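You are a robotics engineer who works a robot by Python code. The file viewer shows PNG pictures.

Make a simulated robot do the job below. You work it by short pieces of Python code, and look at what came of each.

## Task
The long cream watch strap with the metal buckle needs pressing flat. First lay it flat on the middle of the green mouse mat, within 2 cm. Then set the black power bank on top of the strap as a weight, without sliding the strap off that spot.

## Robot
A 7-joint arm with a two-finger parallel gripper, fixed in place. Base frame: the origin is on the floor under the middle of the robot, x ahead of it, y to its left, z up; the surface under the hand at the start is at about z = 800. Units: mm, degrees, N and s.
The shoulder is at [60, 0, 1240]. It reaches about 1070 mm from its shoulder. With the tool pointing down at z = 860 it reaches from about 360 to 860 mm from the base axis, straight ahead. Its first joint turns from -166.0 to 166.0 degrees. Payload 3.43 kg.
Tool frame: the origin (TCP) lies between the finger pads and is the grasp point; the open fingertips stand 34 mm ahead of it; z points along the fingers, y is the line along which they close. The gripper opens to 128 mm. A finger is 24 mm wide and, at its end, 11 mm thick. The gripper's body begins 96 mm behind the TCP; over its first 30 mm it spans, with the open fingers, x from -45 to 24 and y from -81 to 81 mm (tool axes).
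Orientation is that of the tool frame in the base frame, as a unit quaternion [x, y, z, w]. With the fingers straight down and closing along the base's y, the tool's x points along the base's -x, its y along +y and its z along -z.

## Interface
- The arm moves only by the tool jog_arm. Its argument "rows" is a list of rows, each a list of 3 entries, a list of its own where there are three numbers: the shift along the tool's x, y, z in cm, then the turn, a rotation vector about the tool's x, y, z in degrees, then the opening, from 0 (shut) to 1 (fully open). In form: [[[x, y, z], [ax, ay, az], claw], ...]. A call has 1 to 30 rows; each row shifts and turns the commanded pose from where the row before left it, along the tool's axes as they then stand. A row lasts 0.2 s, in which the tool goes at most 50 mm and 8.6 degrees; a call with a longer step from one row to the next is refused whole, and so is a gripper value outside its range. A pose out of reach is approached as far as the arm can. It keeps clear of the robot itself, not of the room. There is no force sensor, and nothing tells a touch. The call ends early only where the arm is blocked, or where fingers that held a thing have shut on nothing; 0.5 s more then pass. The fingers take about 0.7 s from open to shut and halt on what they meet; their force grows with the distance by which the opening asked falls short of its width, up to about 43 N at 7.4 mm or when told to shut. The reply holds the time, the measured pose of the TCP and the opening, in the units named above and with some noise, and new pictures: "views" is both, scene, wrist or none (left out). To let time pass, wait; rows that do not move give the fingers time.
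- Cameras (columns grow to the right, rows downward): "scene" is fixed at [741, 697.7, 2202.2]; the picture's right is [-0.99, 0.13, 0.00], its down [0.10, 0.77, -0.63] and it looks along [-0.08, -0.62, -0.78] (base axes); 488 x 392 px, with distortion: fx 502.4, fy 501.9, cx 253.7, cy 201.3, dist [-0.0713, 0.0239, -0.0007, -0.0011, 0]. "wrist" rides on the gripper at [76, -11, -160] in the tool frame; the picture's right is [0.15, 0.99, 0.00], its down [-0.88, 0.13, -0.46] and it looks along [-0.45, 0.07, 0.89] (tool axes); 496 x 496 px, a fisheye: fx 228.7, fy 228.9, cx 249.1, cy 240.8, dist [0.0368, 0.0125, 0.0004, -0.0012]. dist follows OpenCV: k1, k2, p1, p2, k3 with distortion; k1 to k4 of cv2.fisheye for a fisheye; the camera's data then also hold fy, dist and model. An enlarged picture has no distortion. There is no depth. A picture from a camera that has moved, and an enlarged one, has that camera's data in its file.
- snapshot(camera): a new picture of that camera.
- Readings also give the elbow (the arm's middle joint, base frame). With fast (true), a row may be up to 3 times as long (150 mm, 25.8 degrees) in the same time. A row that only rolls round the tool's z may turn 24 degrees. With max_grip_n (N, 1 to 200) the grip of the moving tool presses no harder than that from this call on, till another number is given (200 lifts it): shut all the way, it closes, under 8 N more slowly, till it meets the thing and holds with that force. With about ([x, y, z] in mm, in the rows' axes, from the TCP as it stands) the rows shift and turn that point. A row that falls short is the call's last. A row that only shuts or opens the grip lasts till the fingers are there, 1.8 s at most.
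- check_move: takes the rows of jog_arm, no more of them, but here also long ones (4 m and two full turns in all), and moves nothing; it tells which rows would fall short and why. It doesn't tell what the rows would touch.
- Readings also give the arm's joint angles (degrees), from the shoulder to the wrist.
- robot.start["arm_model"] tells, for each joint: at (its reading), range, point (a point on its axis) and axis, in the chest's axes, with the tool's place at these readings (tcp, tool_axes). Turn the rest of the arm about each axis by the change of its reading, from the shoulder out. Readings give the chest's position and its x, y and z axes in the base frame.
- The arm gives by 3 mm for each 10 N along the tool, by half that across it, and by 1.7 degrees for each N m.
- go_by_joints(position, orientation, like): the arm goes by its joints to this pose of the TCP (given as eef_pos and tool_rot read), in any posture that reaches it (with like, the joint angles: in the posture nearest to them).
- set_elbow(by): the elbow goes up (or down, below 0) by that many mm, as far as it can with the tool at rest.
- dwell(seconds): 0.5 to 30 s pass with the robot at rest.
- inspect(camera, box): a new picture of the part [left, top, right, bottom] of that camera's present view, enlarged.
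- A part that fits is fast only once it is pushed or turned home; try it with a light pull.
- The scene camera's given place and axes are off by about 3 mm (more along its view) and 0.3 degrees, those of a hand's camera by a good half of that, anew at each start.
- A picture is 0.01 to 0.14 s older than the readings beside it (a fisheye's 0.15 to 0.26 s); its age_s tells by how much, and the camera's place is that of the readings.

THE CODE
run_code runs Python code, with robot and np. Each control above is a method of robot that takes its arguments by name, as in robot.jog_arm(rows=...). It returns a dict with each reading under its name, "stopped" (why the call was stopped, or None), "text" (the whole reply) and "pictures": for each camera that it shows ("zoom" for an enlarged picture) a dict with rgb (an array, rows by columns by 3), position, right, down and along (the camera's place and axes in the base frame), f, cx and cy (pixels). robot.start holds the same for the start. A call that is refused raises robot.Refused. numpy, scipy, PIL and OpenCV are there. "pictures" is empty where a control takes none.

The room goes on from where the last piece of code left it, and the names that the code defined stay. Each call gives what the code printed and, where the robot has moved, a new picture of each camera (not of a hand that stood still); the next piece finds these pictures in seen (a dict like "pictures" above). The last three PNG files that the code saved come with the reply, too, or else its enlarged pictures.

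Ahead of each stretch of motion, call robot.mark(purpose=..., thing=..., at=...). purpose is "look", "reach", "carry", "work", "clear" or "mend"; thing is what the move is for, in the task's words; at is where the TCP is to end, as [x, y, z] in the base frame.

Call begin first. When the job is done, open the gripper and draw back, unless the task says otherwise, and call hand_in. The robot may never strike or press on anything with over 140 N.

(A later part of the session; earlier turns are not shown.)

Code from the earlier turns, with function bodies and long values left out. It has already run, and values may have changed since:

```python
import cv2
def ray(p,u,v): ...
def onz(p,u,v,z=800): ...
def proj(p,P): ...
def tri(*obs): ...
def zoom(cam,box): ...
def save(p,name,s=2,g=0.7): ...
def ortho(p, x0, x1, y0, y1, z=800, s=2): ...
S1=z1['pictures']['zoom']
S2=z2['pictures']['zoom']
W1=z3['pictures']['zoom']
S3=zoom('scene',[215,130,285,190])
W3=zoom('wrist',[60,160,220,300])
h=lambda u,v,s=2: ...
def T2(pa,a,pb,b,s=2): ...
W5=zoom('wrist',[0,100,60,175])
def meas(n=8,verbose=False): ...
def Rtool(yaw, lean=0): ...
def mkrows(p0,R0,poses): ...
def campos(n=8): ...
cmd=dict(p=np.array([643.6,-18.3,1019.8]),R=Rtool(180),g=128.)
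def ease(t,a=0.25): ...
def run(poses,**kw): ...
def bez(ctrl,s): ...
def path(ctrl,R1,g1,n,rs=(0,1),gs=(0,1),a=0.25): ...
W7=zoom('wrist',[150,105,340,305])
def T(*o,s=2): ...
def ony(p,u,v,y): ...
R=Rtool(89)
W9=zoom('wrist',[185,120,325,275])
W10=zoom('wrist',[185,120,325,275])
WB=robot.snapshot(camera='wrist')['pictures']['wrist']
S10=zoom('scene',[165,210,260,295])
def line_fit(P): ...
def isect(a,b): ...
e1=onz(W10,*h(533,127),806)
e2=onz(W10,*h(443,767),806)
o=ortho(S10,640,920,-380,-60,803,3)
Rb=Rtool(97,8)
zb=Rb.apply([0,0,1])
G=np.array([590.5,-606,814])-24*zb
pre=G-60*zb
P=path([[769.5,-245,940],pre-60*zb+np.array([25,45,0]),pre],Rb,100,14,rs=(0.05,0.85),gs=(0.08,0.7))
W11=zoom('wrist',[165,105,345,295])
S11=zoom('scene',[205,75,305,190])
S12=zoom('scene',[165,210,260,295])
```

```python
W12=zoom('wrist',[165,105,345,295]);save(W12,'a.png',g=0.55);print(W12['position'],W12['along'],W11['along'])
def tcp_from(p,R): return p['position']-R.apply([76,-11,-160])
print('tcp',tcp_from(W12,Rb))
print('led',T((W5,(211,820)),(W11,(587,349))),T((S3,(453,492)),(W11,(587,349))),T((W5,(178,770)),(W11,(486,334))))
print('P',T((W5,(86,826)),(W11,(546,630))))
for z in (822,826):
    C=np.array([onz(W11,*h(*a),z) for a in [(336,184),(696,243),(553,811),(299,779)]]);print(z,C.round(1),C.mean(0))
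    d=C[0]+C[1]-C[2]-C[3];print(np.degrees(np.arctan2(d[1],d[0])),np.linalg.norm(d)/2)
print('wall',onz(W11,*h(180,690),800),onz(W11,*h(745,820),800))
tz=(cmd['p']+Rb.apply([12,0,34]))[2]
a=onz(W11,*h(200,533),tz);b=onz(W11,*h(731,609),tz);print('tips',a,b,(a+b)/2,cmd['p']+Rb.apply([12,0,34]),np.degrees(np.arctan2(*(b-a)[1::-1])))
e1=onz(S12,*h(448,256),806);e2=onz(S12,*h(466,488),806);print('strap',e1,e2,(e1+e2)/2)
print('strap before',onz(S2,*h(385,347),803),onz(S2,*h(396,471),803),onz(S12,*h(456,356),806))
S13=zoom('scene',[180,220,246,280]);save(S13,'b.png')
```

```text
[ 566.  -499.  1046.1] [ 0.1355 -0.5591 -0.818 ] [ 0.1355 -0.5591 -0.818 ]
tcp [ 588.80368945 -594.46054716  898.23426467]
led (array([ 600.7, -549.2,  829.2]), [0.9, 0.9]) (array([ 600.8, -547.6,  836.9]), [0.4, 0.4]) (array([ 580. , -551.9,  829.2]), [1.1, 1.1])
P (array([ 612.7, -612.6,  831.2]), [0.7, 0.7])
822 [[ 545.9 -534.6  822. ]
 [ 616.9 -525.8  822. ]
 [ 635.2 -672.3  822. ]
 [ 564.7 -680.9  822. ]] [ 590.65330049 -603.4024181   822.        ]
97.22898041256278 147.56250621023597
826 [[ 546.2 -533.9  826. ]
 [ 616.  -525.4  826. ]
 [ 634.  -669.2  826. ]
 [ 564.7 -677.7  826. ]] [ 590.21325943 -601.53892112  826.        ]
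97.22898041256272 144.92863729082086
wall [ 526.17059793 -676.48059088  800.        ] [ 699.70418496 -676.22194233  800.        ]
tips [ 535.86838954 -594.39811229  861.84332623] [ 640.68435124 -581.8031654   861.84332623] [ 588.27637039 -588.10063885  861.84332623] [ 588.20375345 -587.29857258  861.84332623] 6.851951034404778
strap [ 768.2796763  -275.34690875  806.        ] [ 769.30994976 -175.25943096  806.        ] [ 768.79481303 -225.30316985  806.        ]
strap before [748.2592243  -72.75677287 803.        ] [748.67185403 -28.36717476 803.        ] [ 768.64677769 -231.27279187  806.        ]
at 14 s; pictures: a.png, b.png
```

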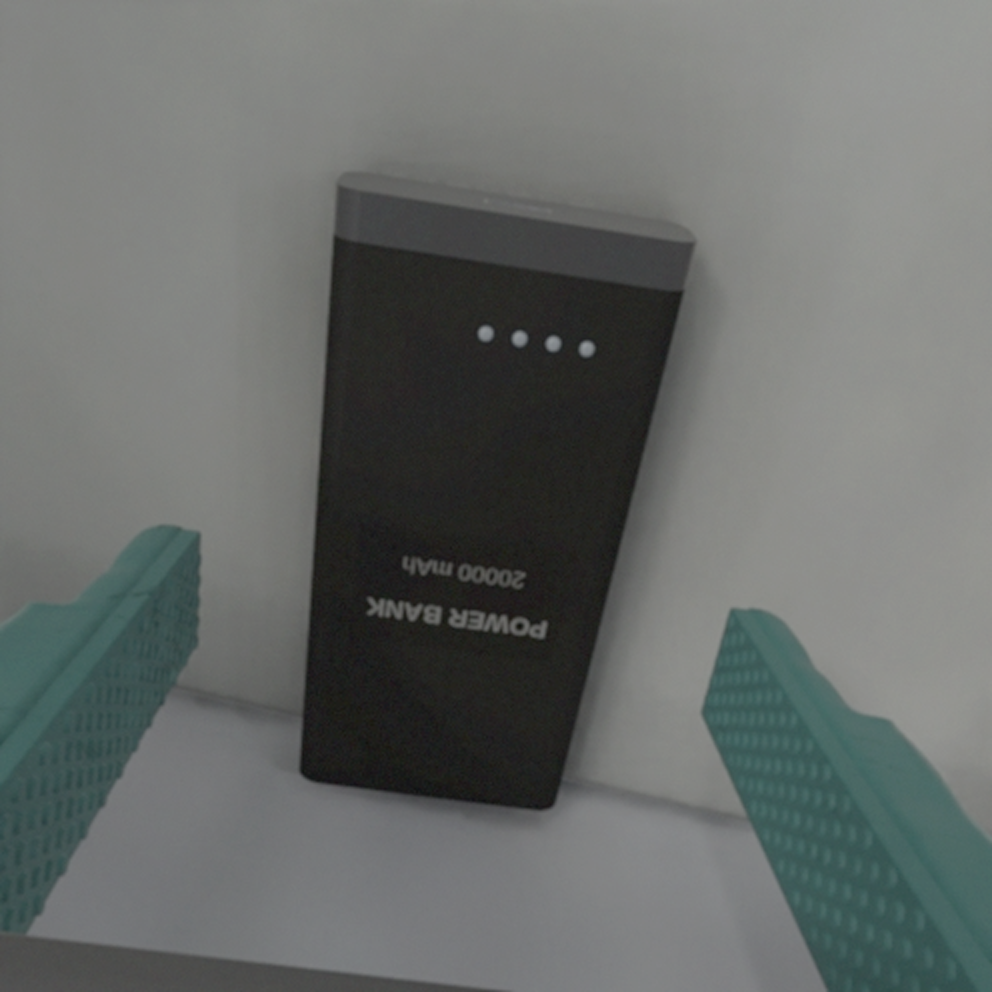

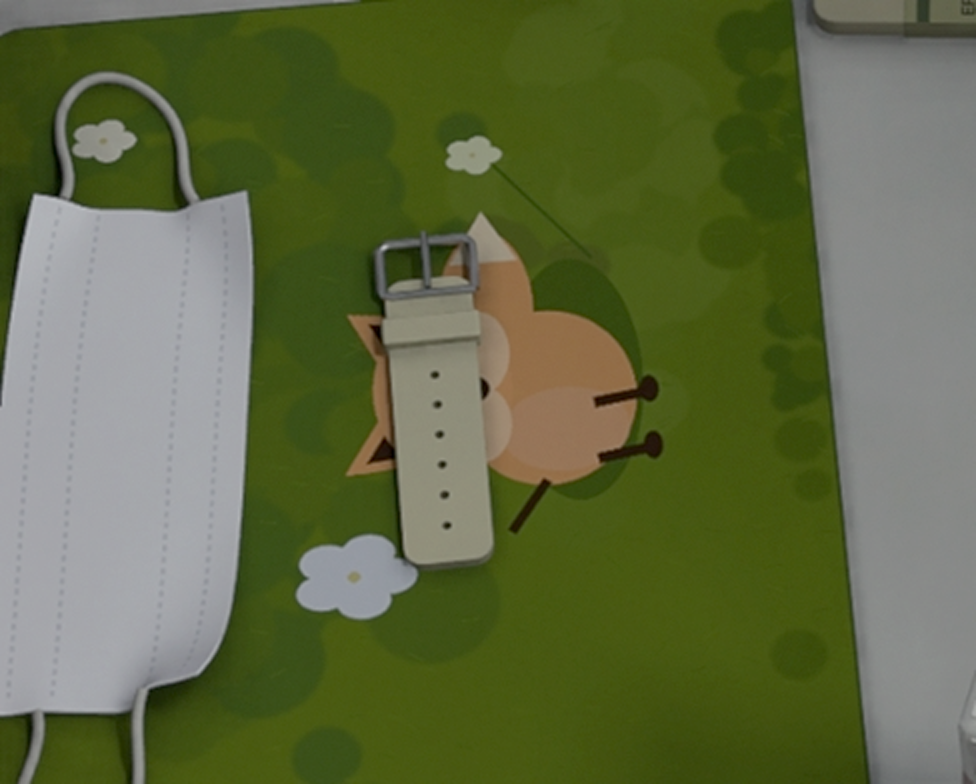

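```python
Rb=Rtool(97.2,8);zb=Rb.apply([0,0,1])
Bc=np.array([590.2,-600.8,814.5])
G=Bc-23*zb;print(G)
robot.mark(purpose='reach',thing='black power bank',at=[float(v) for v in G])
r=run(path([G],Rb,88,5,gs=(0.5,1))+[(G,Rb,84),(G,Rb,0)],max_grip_n=42)
W13=zoom('wrist',[150,85,360,315]);save(W13,'a.png',g=0.55);print(tcp_from(W13,Rb))
S14=zoom('scene',[215,120,285,185]);save(S14,'b.png',g=0.55)
```

```text
[ 589.79881066 -597.62425937  837.27616558]
time_s: 16.8
eef_pos: [588.9, -597.4, 838.2]
tool_rot: [0.662, 0.746, -0.045, 0.052]
finger_gap: 71.6
joint angles: [69.2, 82.3, -101.0, 47.1, -95.4, 73.0, -116.5]
elbow: [252.5, -385.9, 1173.0]
joints allow a turn about the tool's z of: [290.0, -50.0]
chest position: [60.9, -0.5, 1239.6]
chest axes: [[1.0, 0.0002, 0.0001], [-0.0002, 1.0, 0.0001], [-0.0001, -0.0001, 1.0]]
stopped None err [-0.9  0.2  0.9] [ 0.12 -0.08 -0.36]
[ 590.53677001 -598.38036585  838.53426467]
at 17 s; pictures: scene, wrist, a.png, b.png
```

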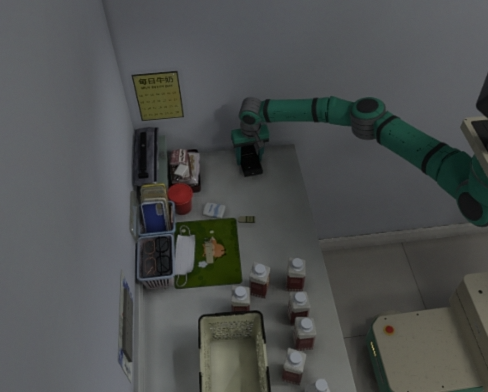

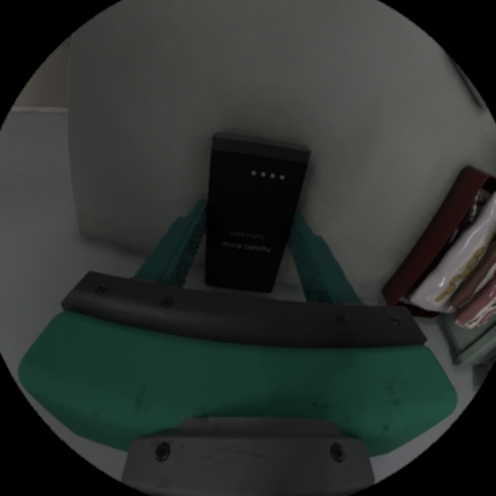

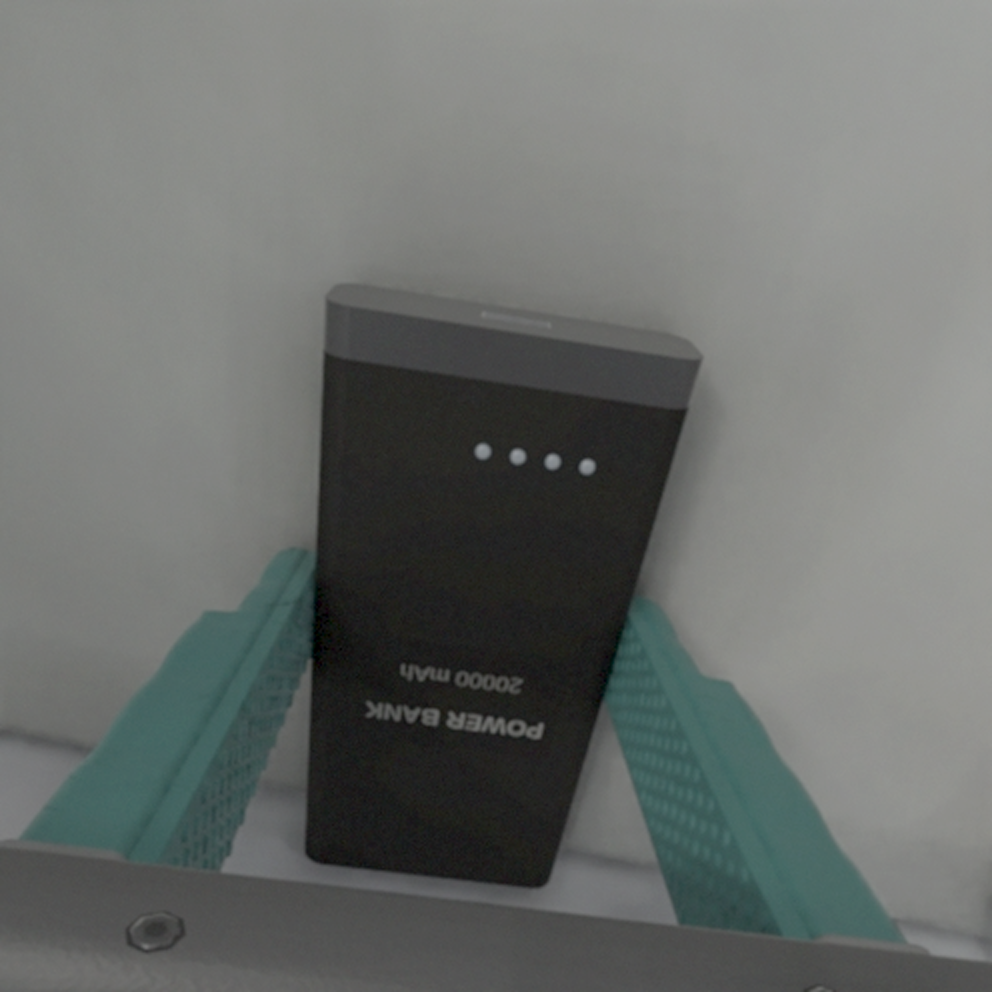

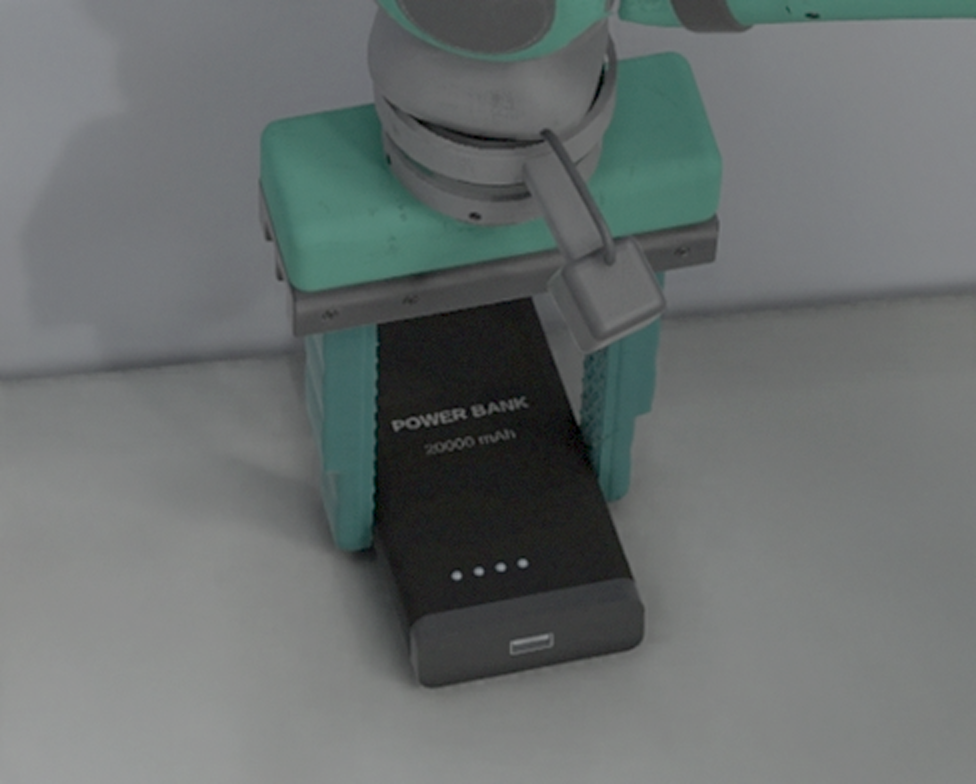

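```python
Rp=Rtool(89.5,9)
robot.mark(purpose='carry',thing='black power bank',at=[769.8,-216.5,845])
P=path([G+np.array([-2,25,130]),[769.8,-225,960],[769.8,-216.5,864]],Rp,0,19,rs=(0.15,0.85),a=0.28)
for q,Q,g in P: print(q.round())
r=run(P)
W14=zoom('wrist',[150,85,360,315]);save(W14,'a.png',g=0.55);print(tcp_from(W14,Rp))
S15=zoom('scene',[180,220,246,280]);save(S15,'b.png',g=0.6)
```

```text
[ 590. -597.  841.]
[ 590. -594.  850.]
[ 592. -586.  865.]
[ 598. -572.  882.]
[ 608. -549.  899.]
[ 621. -520.  913.]
[ 636. -490.  923.]
[ 651. -458.  930.]
[ 666. -427.  934.]
[ 682. -395.  936.]
[ 698. -363.  935.]
[ 714. -332.  932.]
[ 729. -300.  926.]
[ 744. -270.  916.]
[ 757. -245.  904.]
[ 765. -229.  890.]
[ 769. -220.  877.]
[ 770. -217.  867.]
[ 770. -216.  864.]
time_s: 20.9
eef_pos: [768.5, -218.4, 864.2]
tool_rot: [0.708, 0.702, -0.052, 0.055]
finger_gap: 71.6
joint angles: [43.8, 84.5, -100.3, 63.1, -98.7, 81.2, -68.1]
elbow: [401.1, -272.1, 1189.6]
joints allow a turn about the tool's z of: [240.0, -100.0]
chest position: [60.8, -0.4, 1239.6]
chest axes: [[1.0, -0.0001, 0.0], [0.0001, 1.0, 0.0001], [0.0, -0.0001, 1.0]]
stopped None err [-1.3 -1.9  0.2] [ 0.32 -0.28  0.03]
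[ 769.02610881 -220.28600892  865.75888485]
at 21 s; pictures: scene, wrist, a.png, b.png
```

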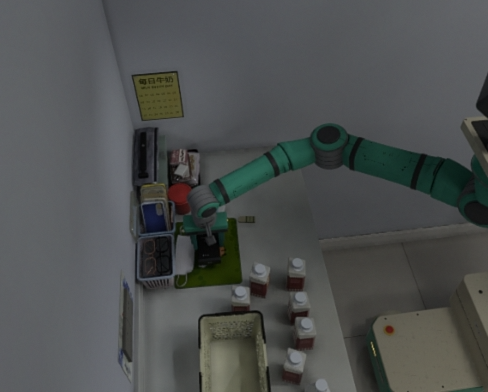

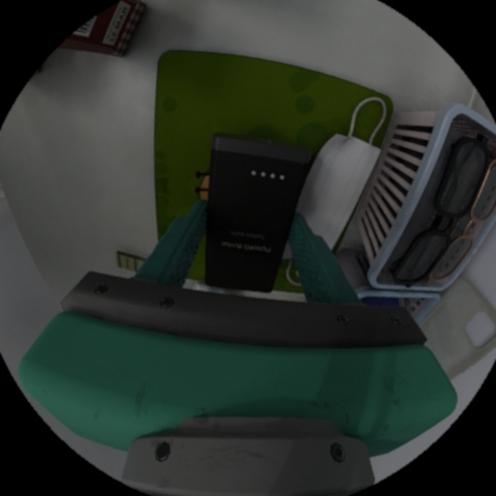

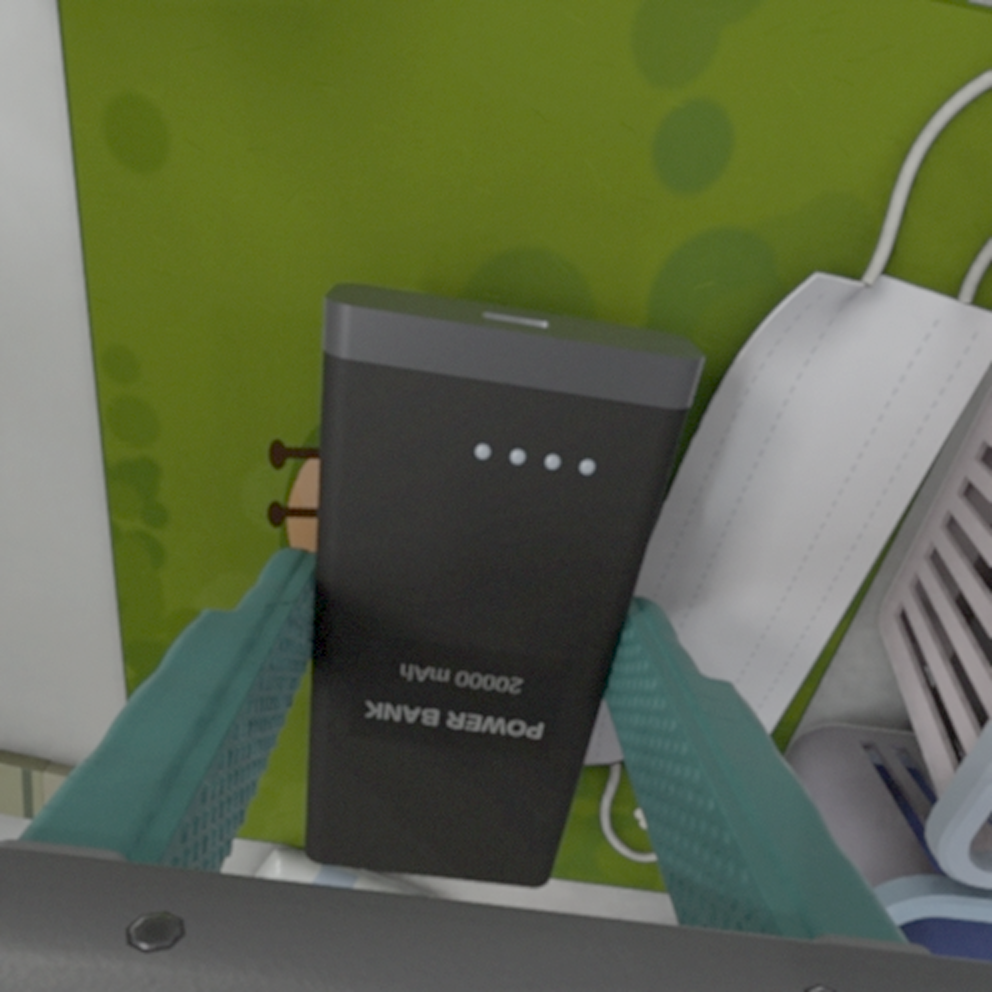

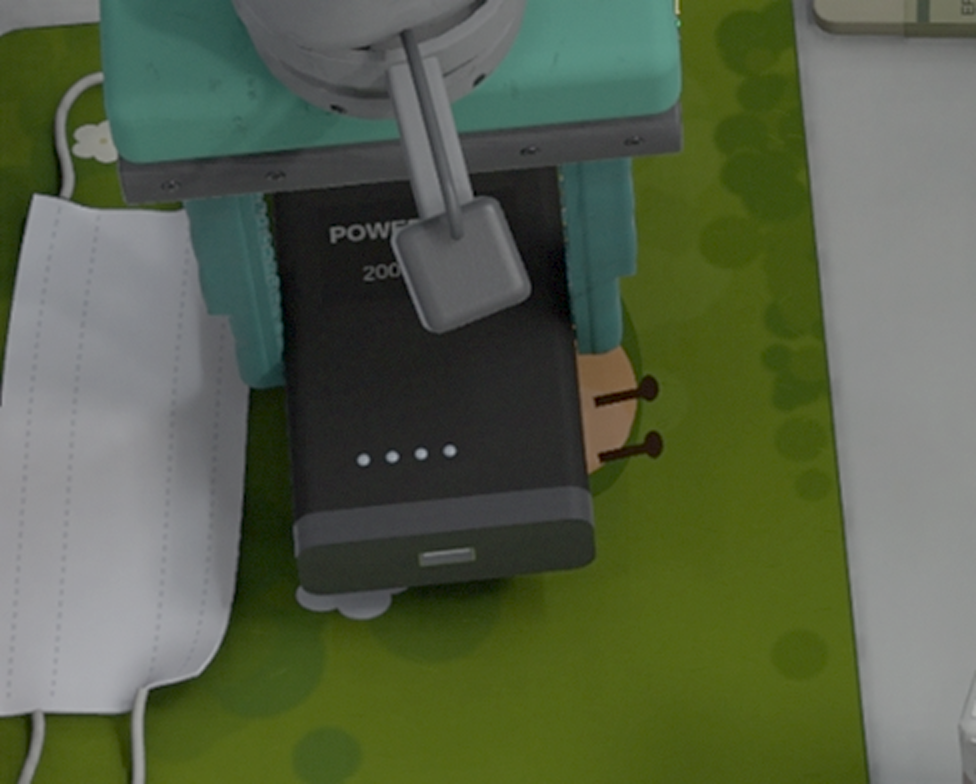

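```python
print('usb',onz(S15,*h(447,557),838),'sides',onz(S15,*h(293,525),848),onz(S15,*h(592,500),848),onz(S15,*h(276,200),850),onz(S15,*h(558,170),850))
print('finger outer',onz(S15,*h(241,380),831))
print('mask edge',[onz(S13,*h(*a),806).round(1) for a in [(247,192),(253,300),(250,380),(246,450),(235,600)]])
print('mask corner z',T((W14,(817,273)),(WB,(686,222))),T((W14,(817,273)),(W3,(775,690))),T((WB,(686,222)),(W3,(775,690))))
print('mat spot',T((W14,(693,146)),(W1,(13,644))),T((WB,(617,171)),(W1,(13,644))))
print('mask edge by wrist',[[onz(W10,*h(830,370),z).round(1),onz(W14,*h(664,503),z).round(1),onz(W3,*h(668,638),z).round(1)] for z in (803,808,813)])
print('feet',onz(W14,*h(276,513),803),onz(S13,*h(650,388),803))
```

```text
usb [ 769.1329816  -156.66846629  838.        ] sides [ 805.35635202 -164.34915035  848.        ] [ 732.64330625 -161.99244317  848.        ] [ 803.61420612 -259.57540824  850.        ] [ 732.37157994 -259.51112864  850.        ]
finger outer [ 816.45413265 -219.38073404  831.        ]
mask edge [array([ 813. , -294.2,  806. ]), array([ 813.4, -260.2,  806. ]), array([ 815.6, -235.8,  806. ]), array([ 817.8, -214.8,  806. ]), array([ 823. , -171.1,  806. ])]
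mask corner z (array([ 830.6, -136.8,  829.6]), [1.7, 1.7]) (array([ 832.9, -138.9,  817. ]), [1.2, 1.2]) (array([ 832.9, -137.3,  820.7]), [3.3, 3.3])
mat spot (array([ 803.4, -120.4,  803.7]), [0.7, 0.7]) (array([ 805.1, -119.3,  804.4]), [2.8, 2.8])
mask edge by wrist [[array([ 823.8, -194.1,  803. ]), array([ 819.9, -197.8,  803. ]), array([ 822.2, -189. ,  803. ])], [array([ 822.3, -193.4,  808. ]), array([ 818.4, -195.9,  808. ]), array([ 818.8, -186.9,  808. ])], [array([ 820.8, -192.8,  813. ]), array([ 816.9, -194. ,  813. ]), array([ 815.5, -184.8,  813. ])]]
feet [ 716.2293583  -215.72985483  803.        ] [ 714.67888636 -222.07956864  803.        ]
at 21 s; pictures: none, as the robot has not moved
```

```python
D=np.array([769.6,-216.5,844.0])
r=run(path([D],Rp,0,6,a=0.5))
W15=zoom('wrist',[150,85,360,315]);save(W15,'a.png',g=0.55);print(tcp_from(W15,Rp))
S16=zoom('scene',[180,220,246,280]);save(S16,'b.png',g=0.6)
```

```text
time_s: 22.3
eef_pos: [769.5, -216.6, 845.4]
tool_rot: [0.71, 0.7, -0.057, 0.057]
finger_gap: 71.6
joint angles: [43.0, 83.3, -101.2, 61.9, -99.6, 80.2, -67.7]
elbow: [403.7, -266.5, 1181.6]
joints allow a turn about the tool's z of: [240.0, -100.0]
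chest position: [60.6, -0.3, 1239.6]
chest axes: [[1.0, -0.0002, 0.0001], [0.0002, 1.0, 0.0], [-0.0001, 0.0, 1.0]]
stopped None err [-0.1 -0.1  1.4] [-0.25 -0.06 -0.31]
[ 770.52610881 -216.68600892  847.05888485]
at 22 s; pictures: scene, wrist, a.png, b.png
```

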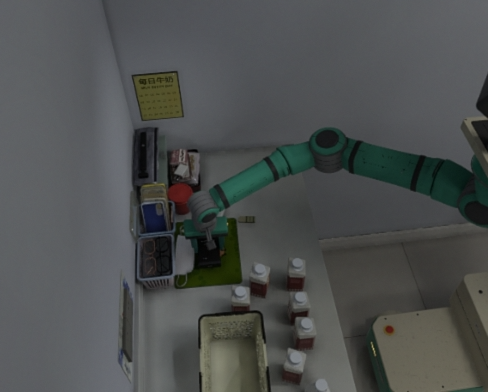

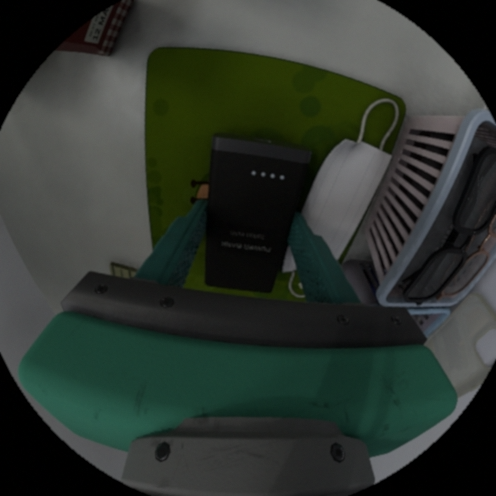

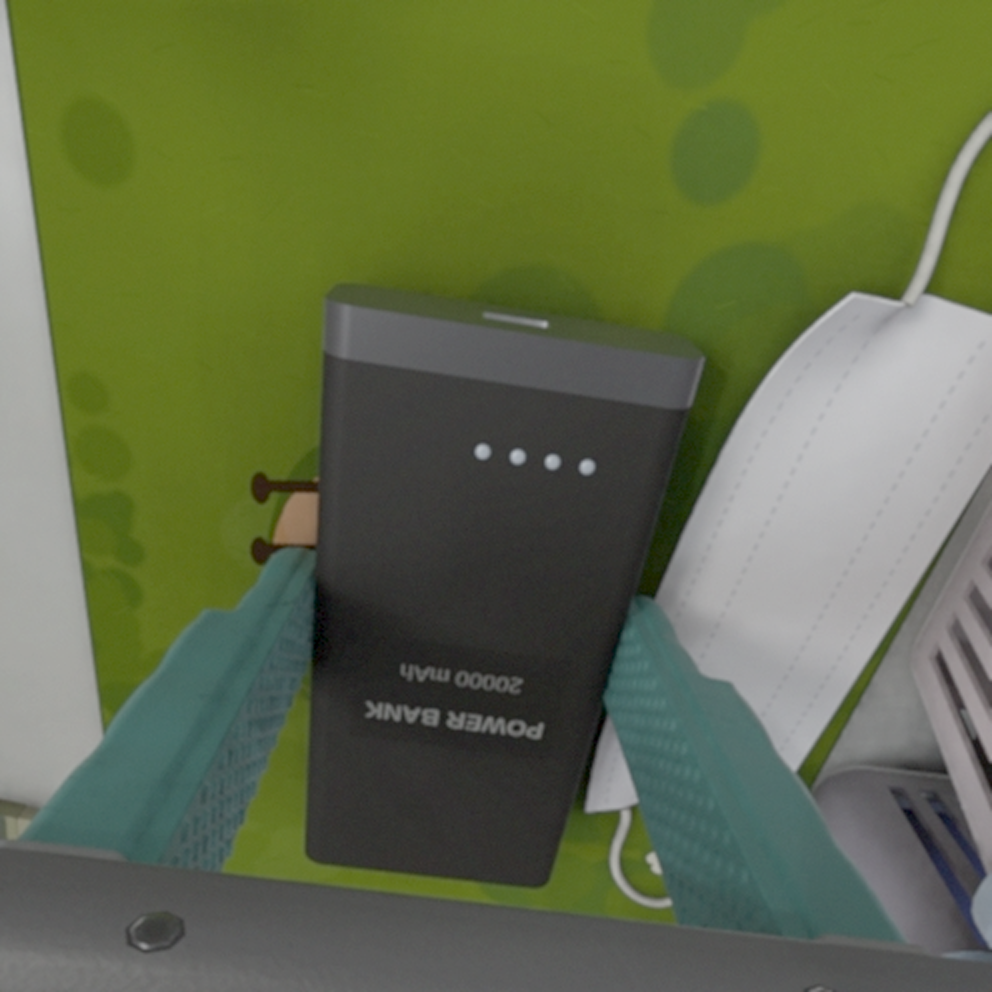

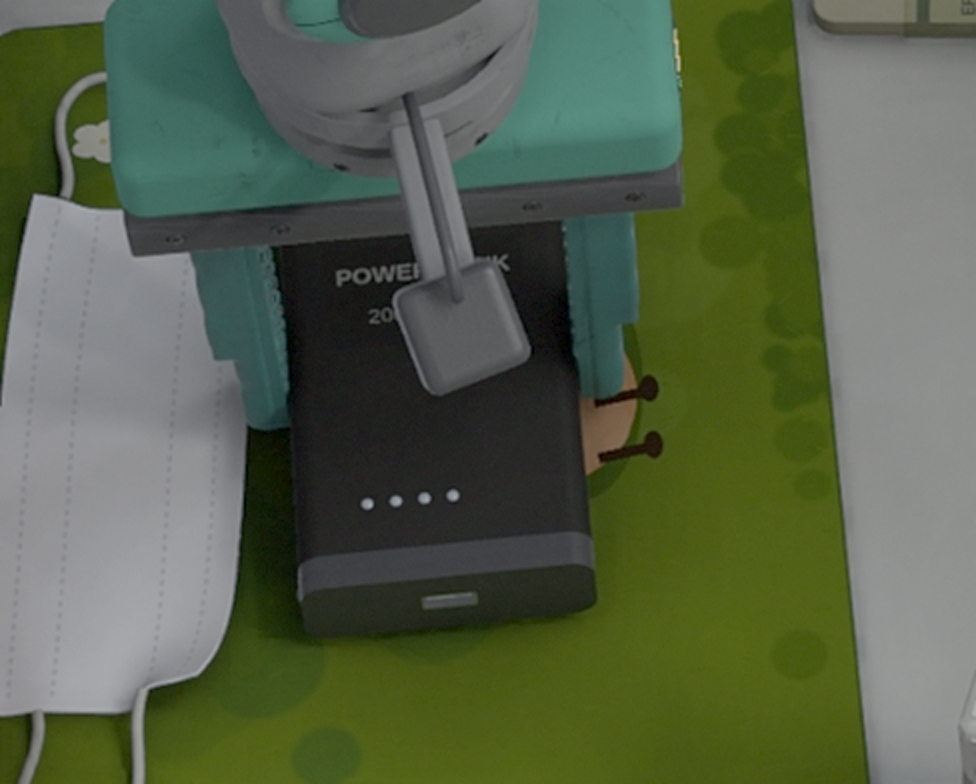

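```python
def leds(p,box):
    g=p['rgb'].astype(float).mean(2);x0,y0,x1,y1=[v//2 for v in box];w=np.clip(g[y0:y1,x0:x1]-50,0,None)
    Y,X=np.mgrid[y0:y1,x0:x1];return (w*X).sum()/w.sum(),(w*Y).sum()/w.sum()
a=leds(S15,(350,438,465,474));b=leds(S16,(352,482,468,518))
A=onz(S15,*a,852);print(A,ony(S16,*b,A[1]))
print(T((W15,(852,293)),(W3,(775,690))))
```

```text
[ 776.32957461 -178.22583766  852.        ] [ 776.86074382 -178.22583766  831.91609768]
(array([ 835.6, -139.1,  814.1]), [2.0, 2.0])
at 22 s; pictures: none, as the robot has not moved
```

```python
D=np.array([769.6,-216.5,842.0])
r=run(path([D],Rp,0,2,a=0.5))
S17=zoom('scene',[180,220,246,280]);save(S17,'b.png',g=0.6)
c=leds(S17,(352,482,468,522));print(ony(S17,*c,A[1]))
W16=zoom('wrist',[150,85,360,315]);print(leds(W15,(465,432,605,486)),leds(W16,(465,432,605,486)),tcp_from(W16,Rp))
```

```text
time_s: 23.0
eef_pos: [769.6, -216.7, 845.1]
tool_rot: [0.71, 0.7, -0.057, 0.058]
finger_gap: 71.6
joint angles: [42.9, 83.3, -101.3, 61.8, -99.7, 80.2, -67.6]
elbow: [402.6, -261.5, 1183.3]
joints allow a turn about the tool's z of: [240.0, -100.0]
chest position: [60.5, -0.4, 1239.7]
chest axes: [[1.0, -0.0001, 0.0002], [0.0001, 1.0, 0.0], [-0.0002, 0.0, 1.0]]
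stopped None err [ 0.  -0.2  3.1] [-0.33 -0.14 -0.3 ]
[ 776.79687079 -178.22583766  832.14330174]
(np.float64(266.15763997906856), np.float64(228.97602694924126)) (np.float64(266.17285211667235), np.float64(228.94094503083267)) [ 771.02610881 -216.58600892  845.15888485]
at 23 s; pictures: scene, wrist, b.png
```

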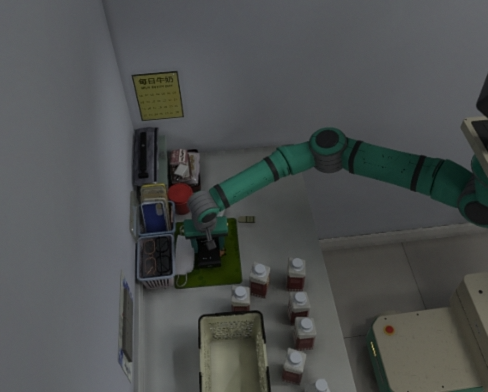

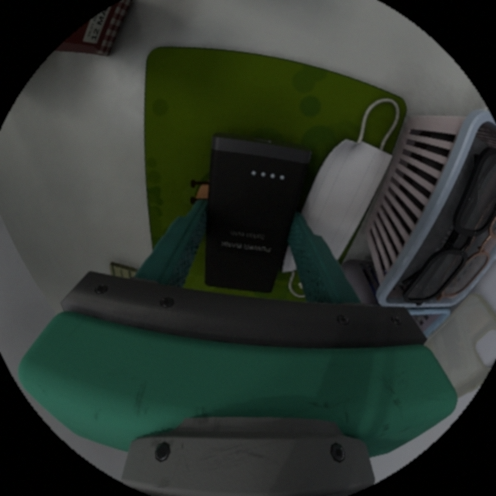

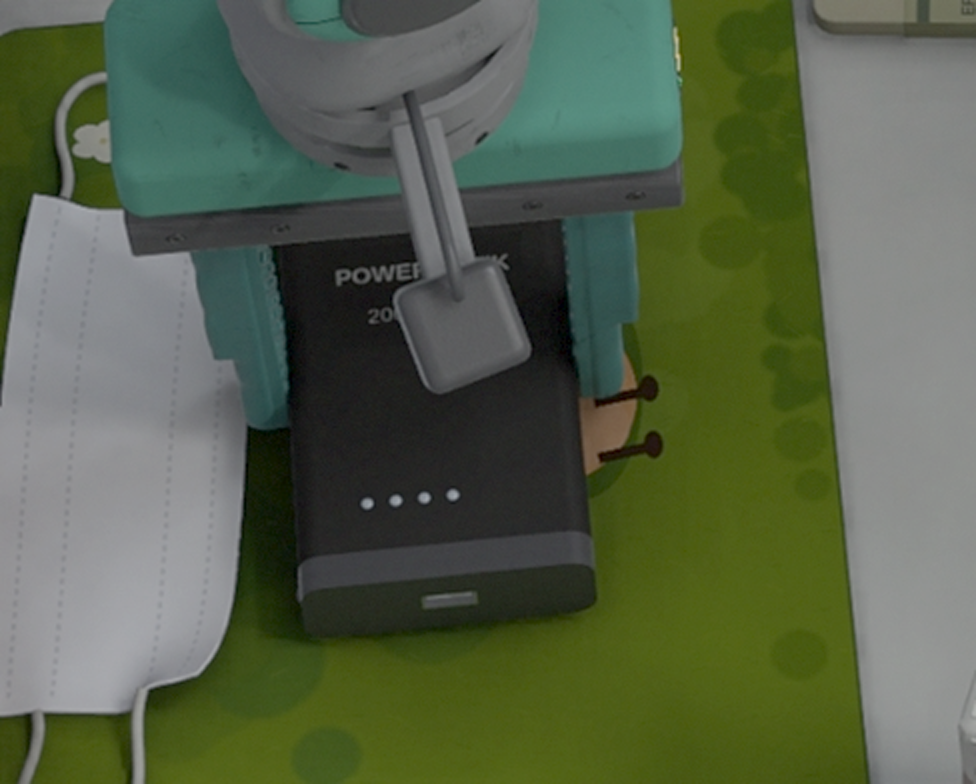

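```python
E=np.array([735,-210,1000.])
robot.mark(purpose='clear',thing='black power bank',at=[float(v) for v in E])
D2=D+np.array([0,0,1.5])
P0=[(D2,Rp,79),(D2,Rp,79),(D2,Rp,79)]
old=dict(cmd);cmd.update(p=D2,g=79)
P1=path([D2+[0,0,70],D2+[0,0,120],E],Rp,128,9,gs=(0.25,1),a=0.35)
cmd.update(old)
r=run(P0+P1)
S18=zoom('scene',[180,220,246,280]);save(S18,'a.png',g=0.6)
W17=zoom('wrist',[180,95,360,260]);save(W17,'b.png',g=0.6)
S19=zoom('scene',[130,130,330,330]);save(np.hstack([S1['rgb'],S19['rgb']]),'c.png',s=1.5)
print(leds(S17,(352,482,468,522)),leds(S18,(352,482,468,522)))
```

```text
time_s: 26.6
eef_pos: [737.5, -210.1, 1000.7]
tool_rot: [0.71, 0.7, -0.053, 0.056]
finger_gap: 126.7
joint angles: [49.7, 94.2, -94.6, 75.8, -92.9, 90.4, -63.1]
elbow: [371.9, -302.9, 1267.6]
joints allow a turn about the tool's z of: [230.0, -100.0]
chest position: [60.9, -0.4, 1239.6]
chest axes: [[1.0, 0.0003, 0.0], [-0.0003, 1.0, 0.0001], [0.0, -0.0001, 1.0]]
stopped None err [ 2.5 -0.1  0.7] [ 0.16 -0.31 -0.29]
(np.float64(205.223229302934), np.float64(249.14829003924493)) (np.float64(204.7188452285485), np.float64(251.76062550120287))
at 27 s; pictures: scene, wrist, a.png, b.png, c.png
```

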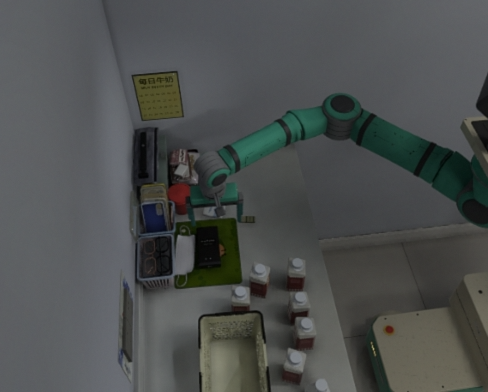

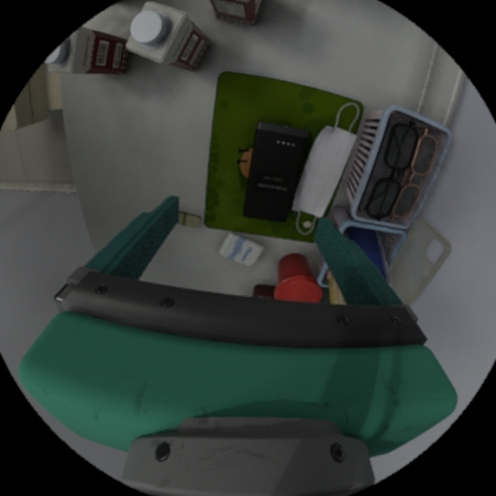

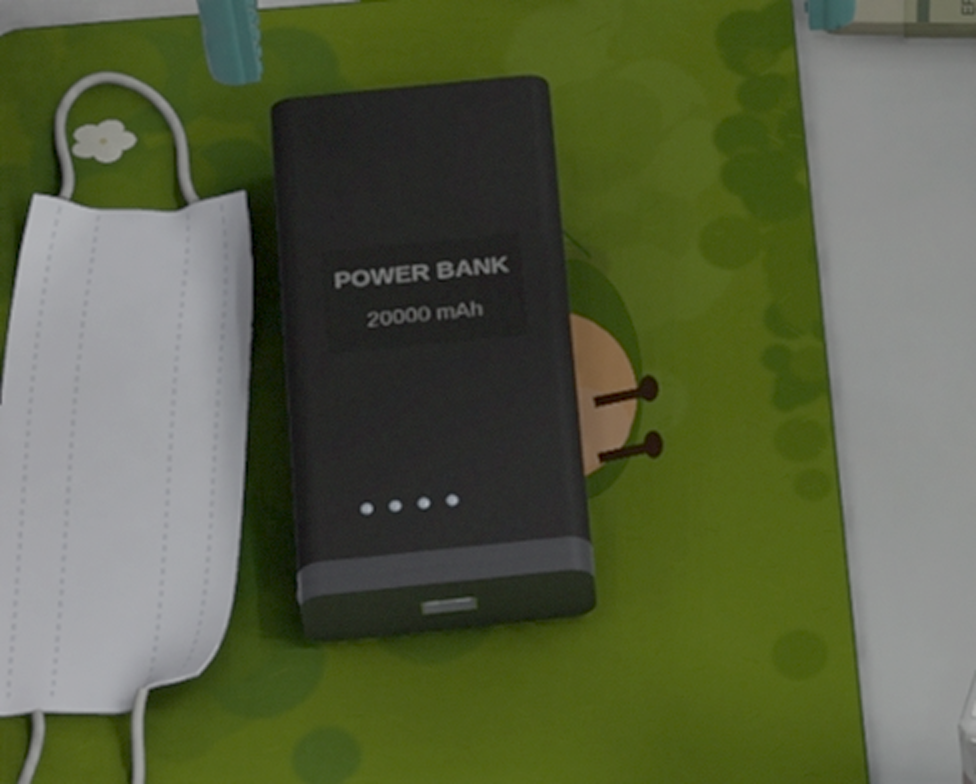

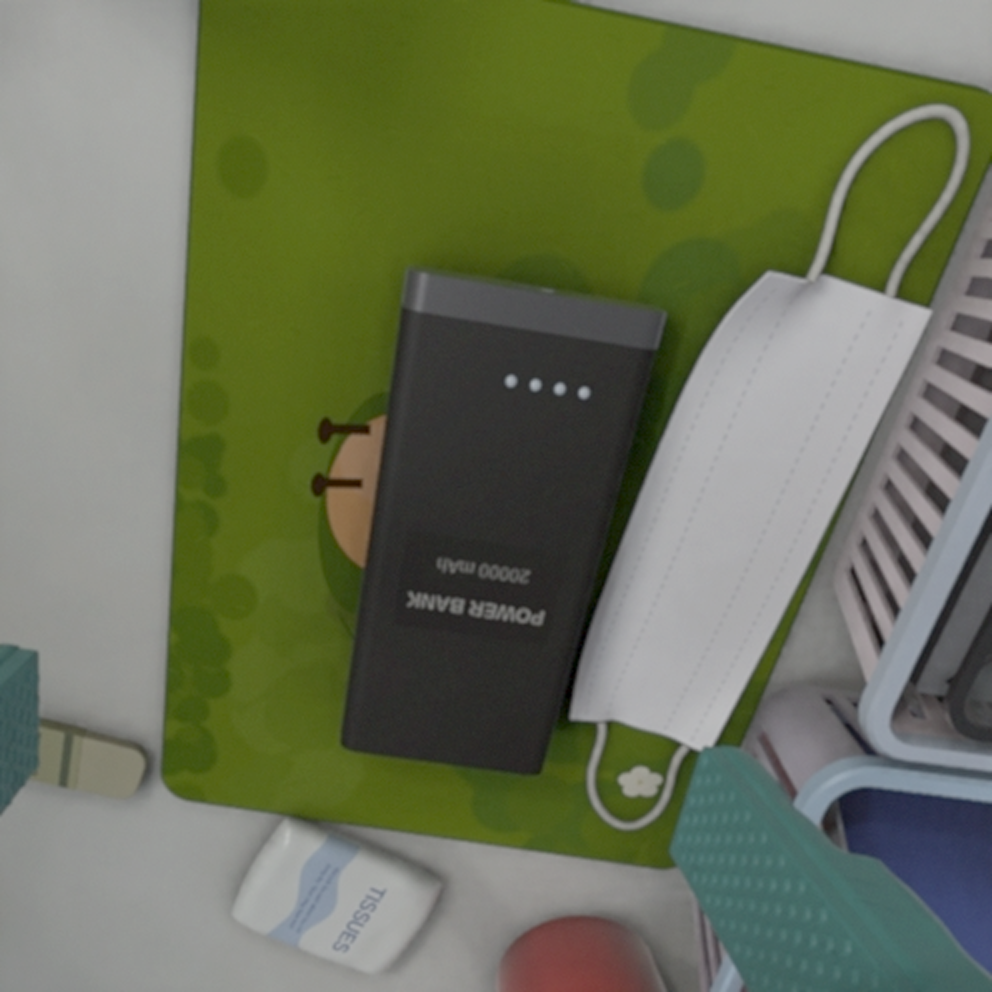

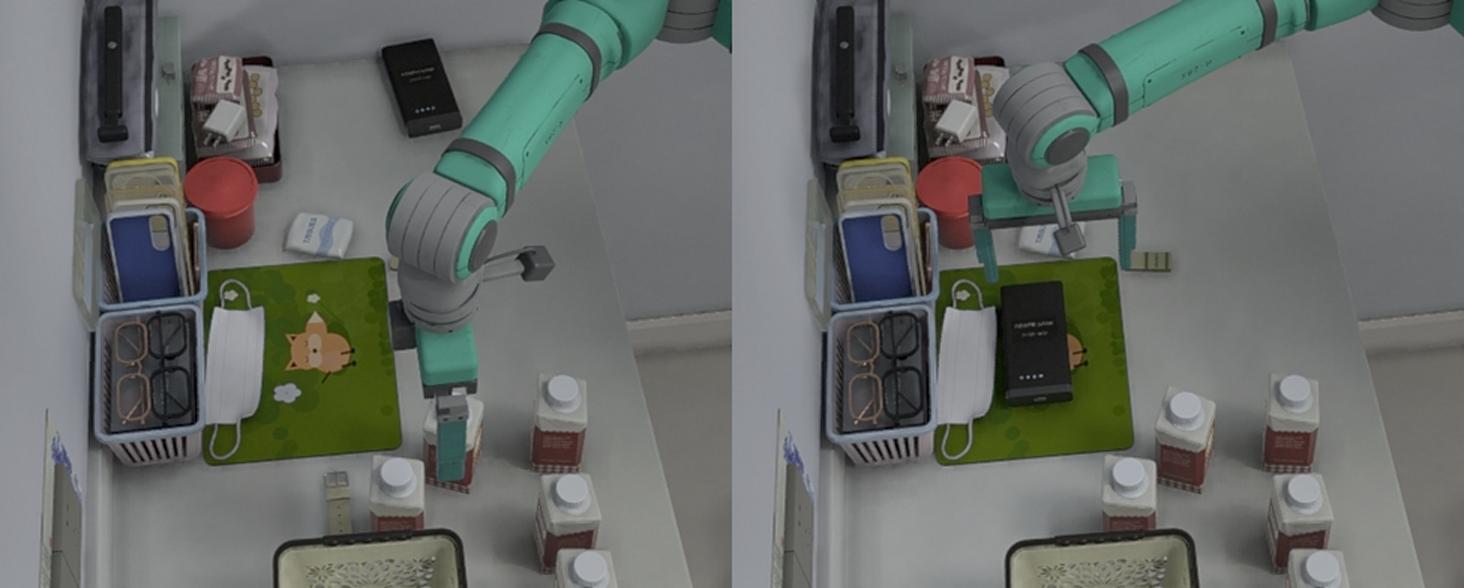

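Request:
hand_in()

```text
Handed in.
```

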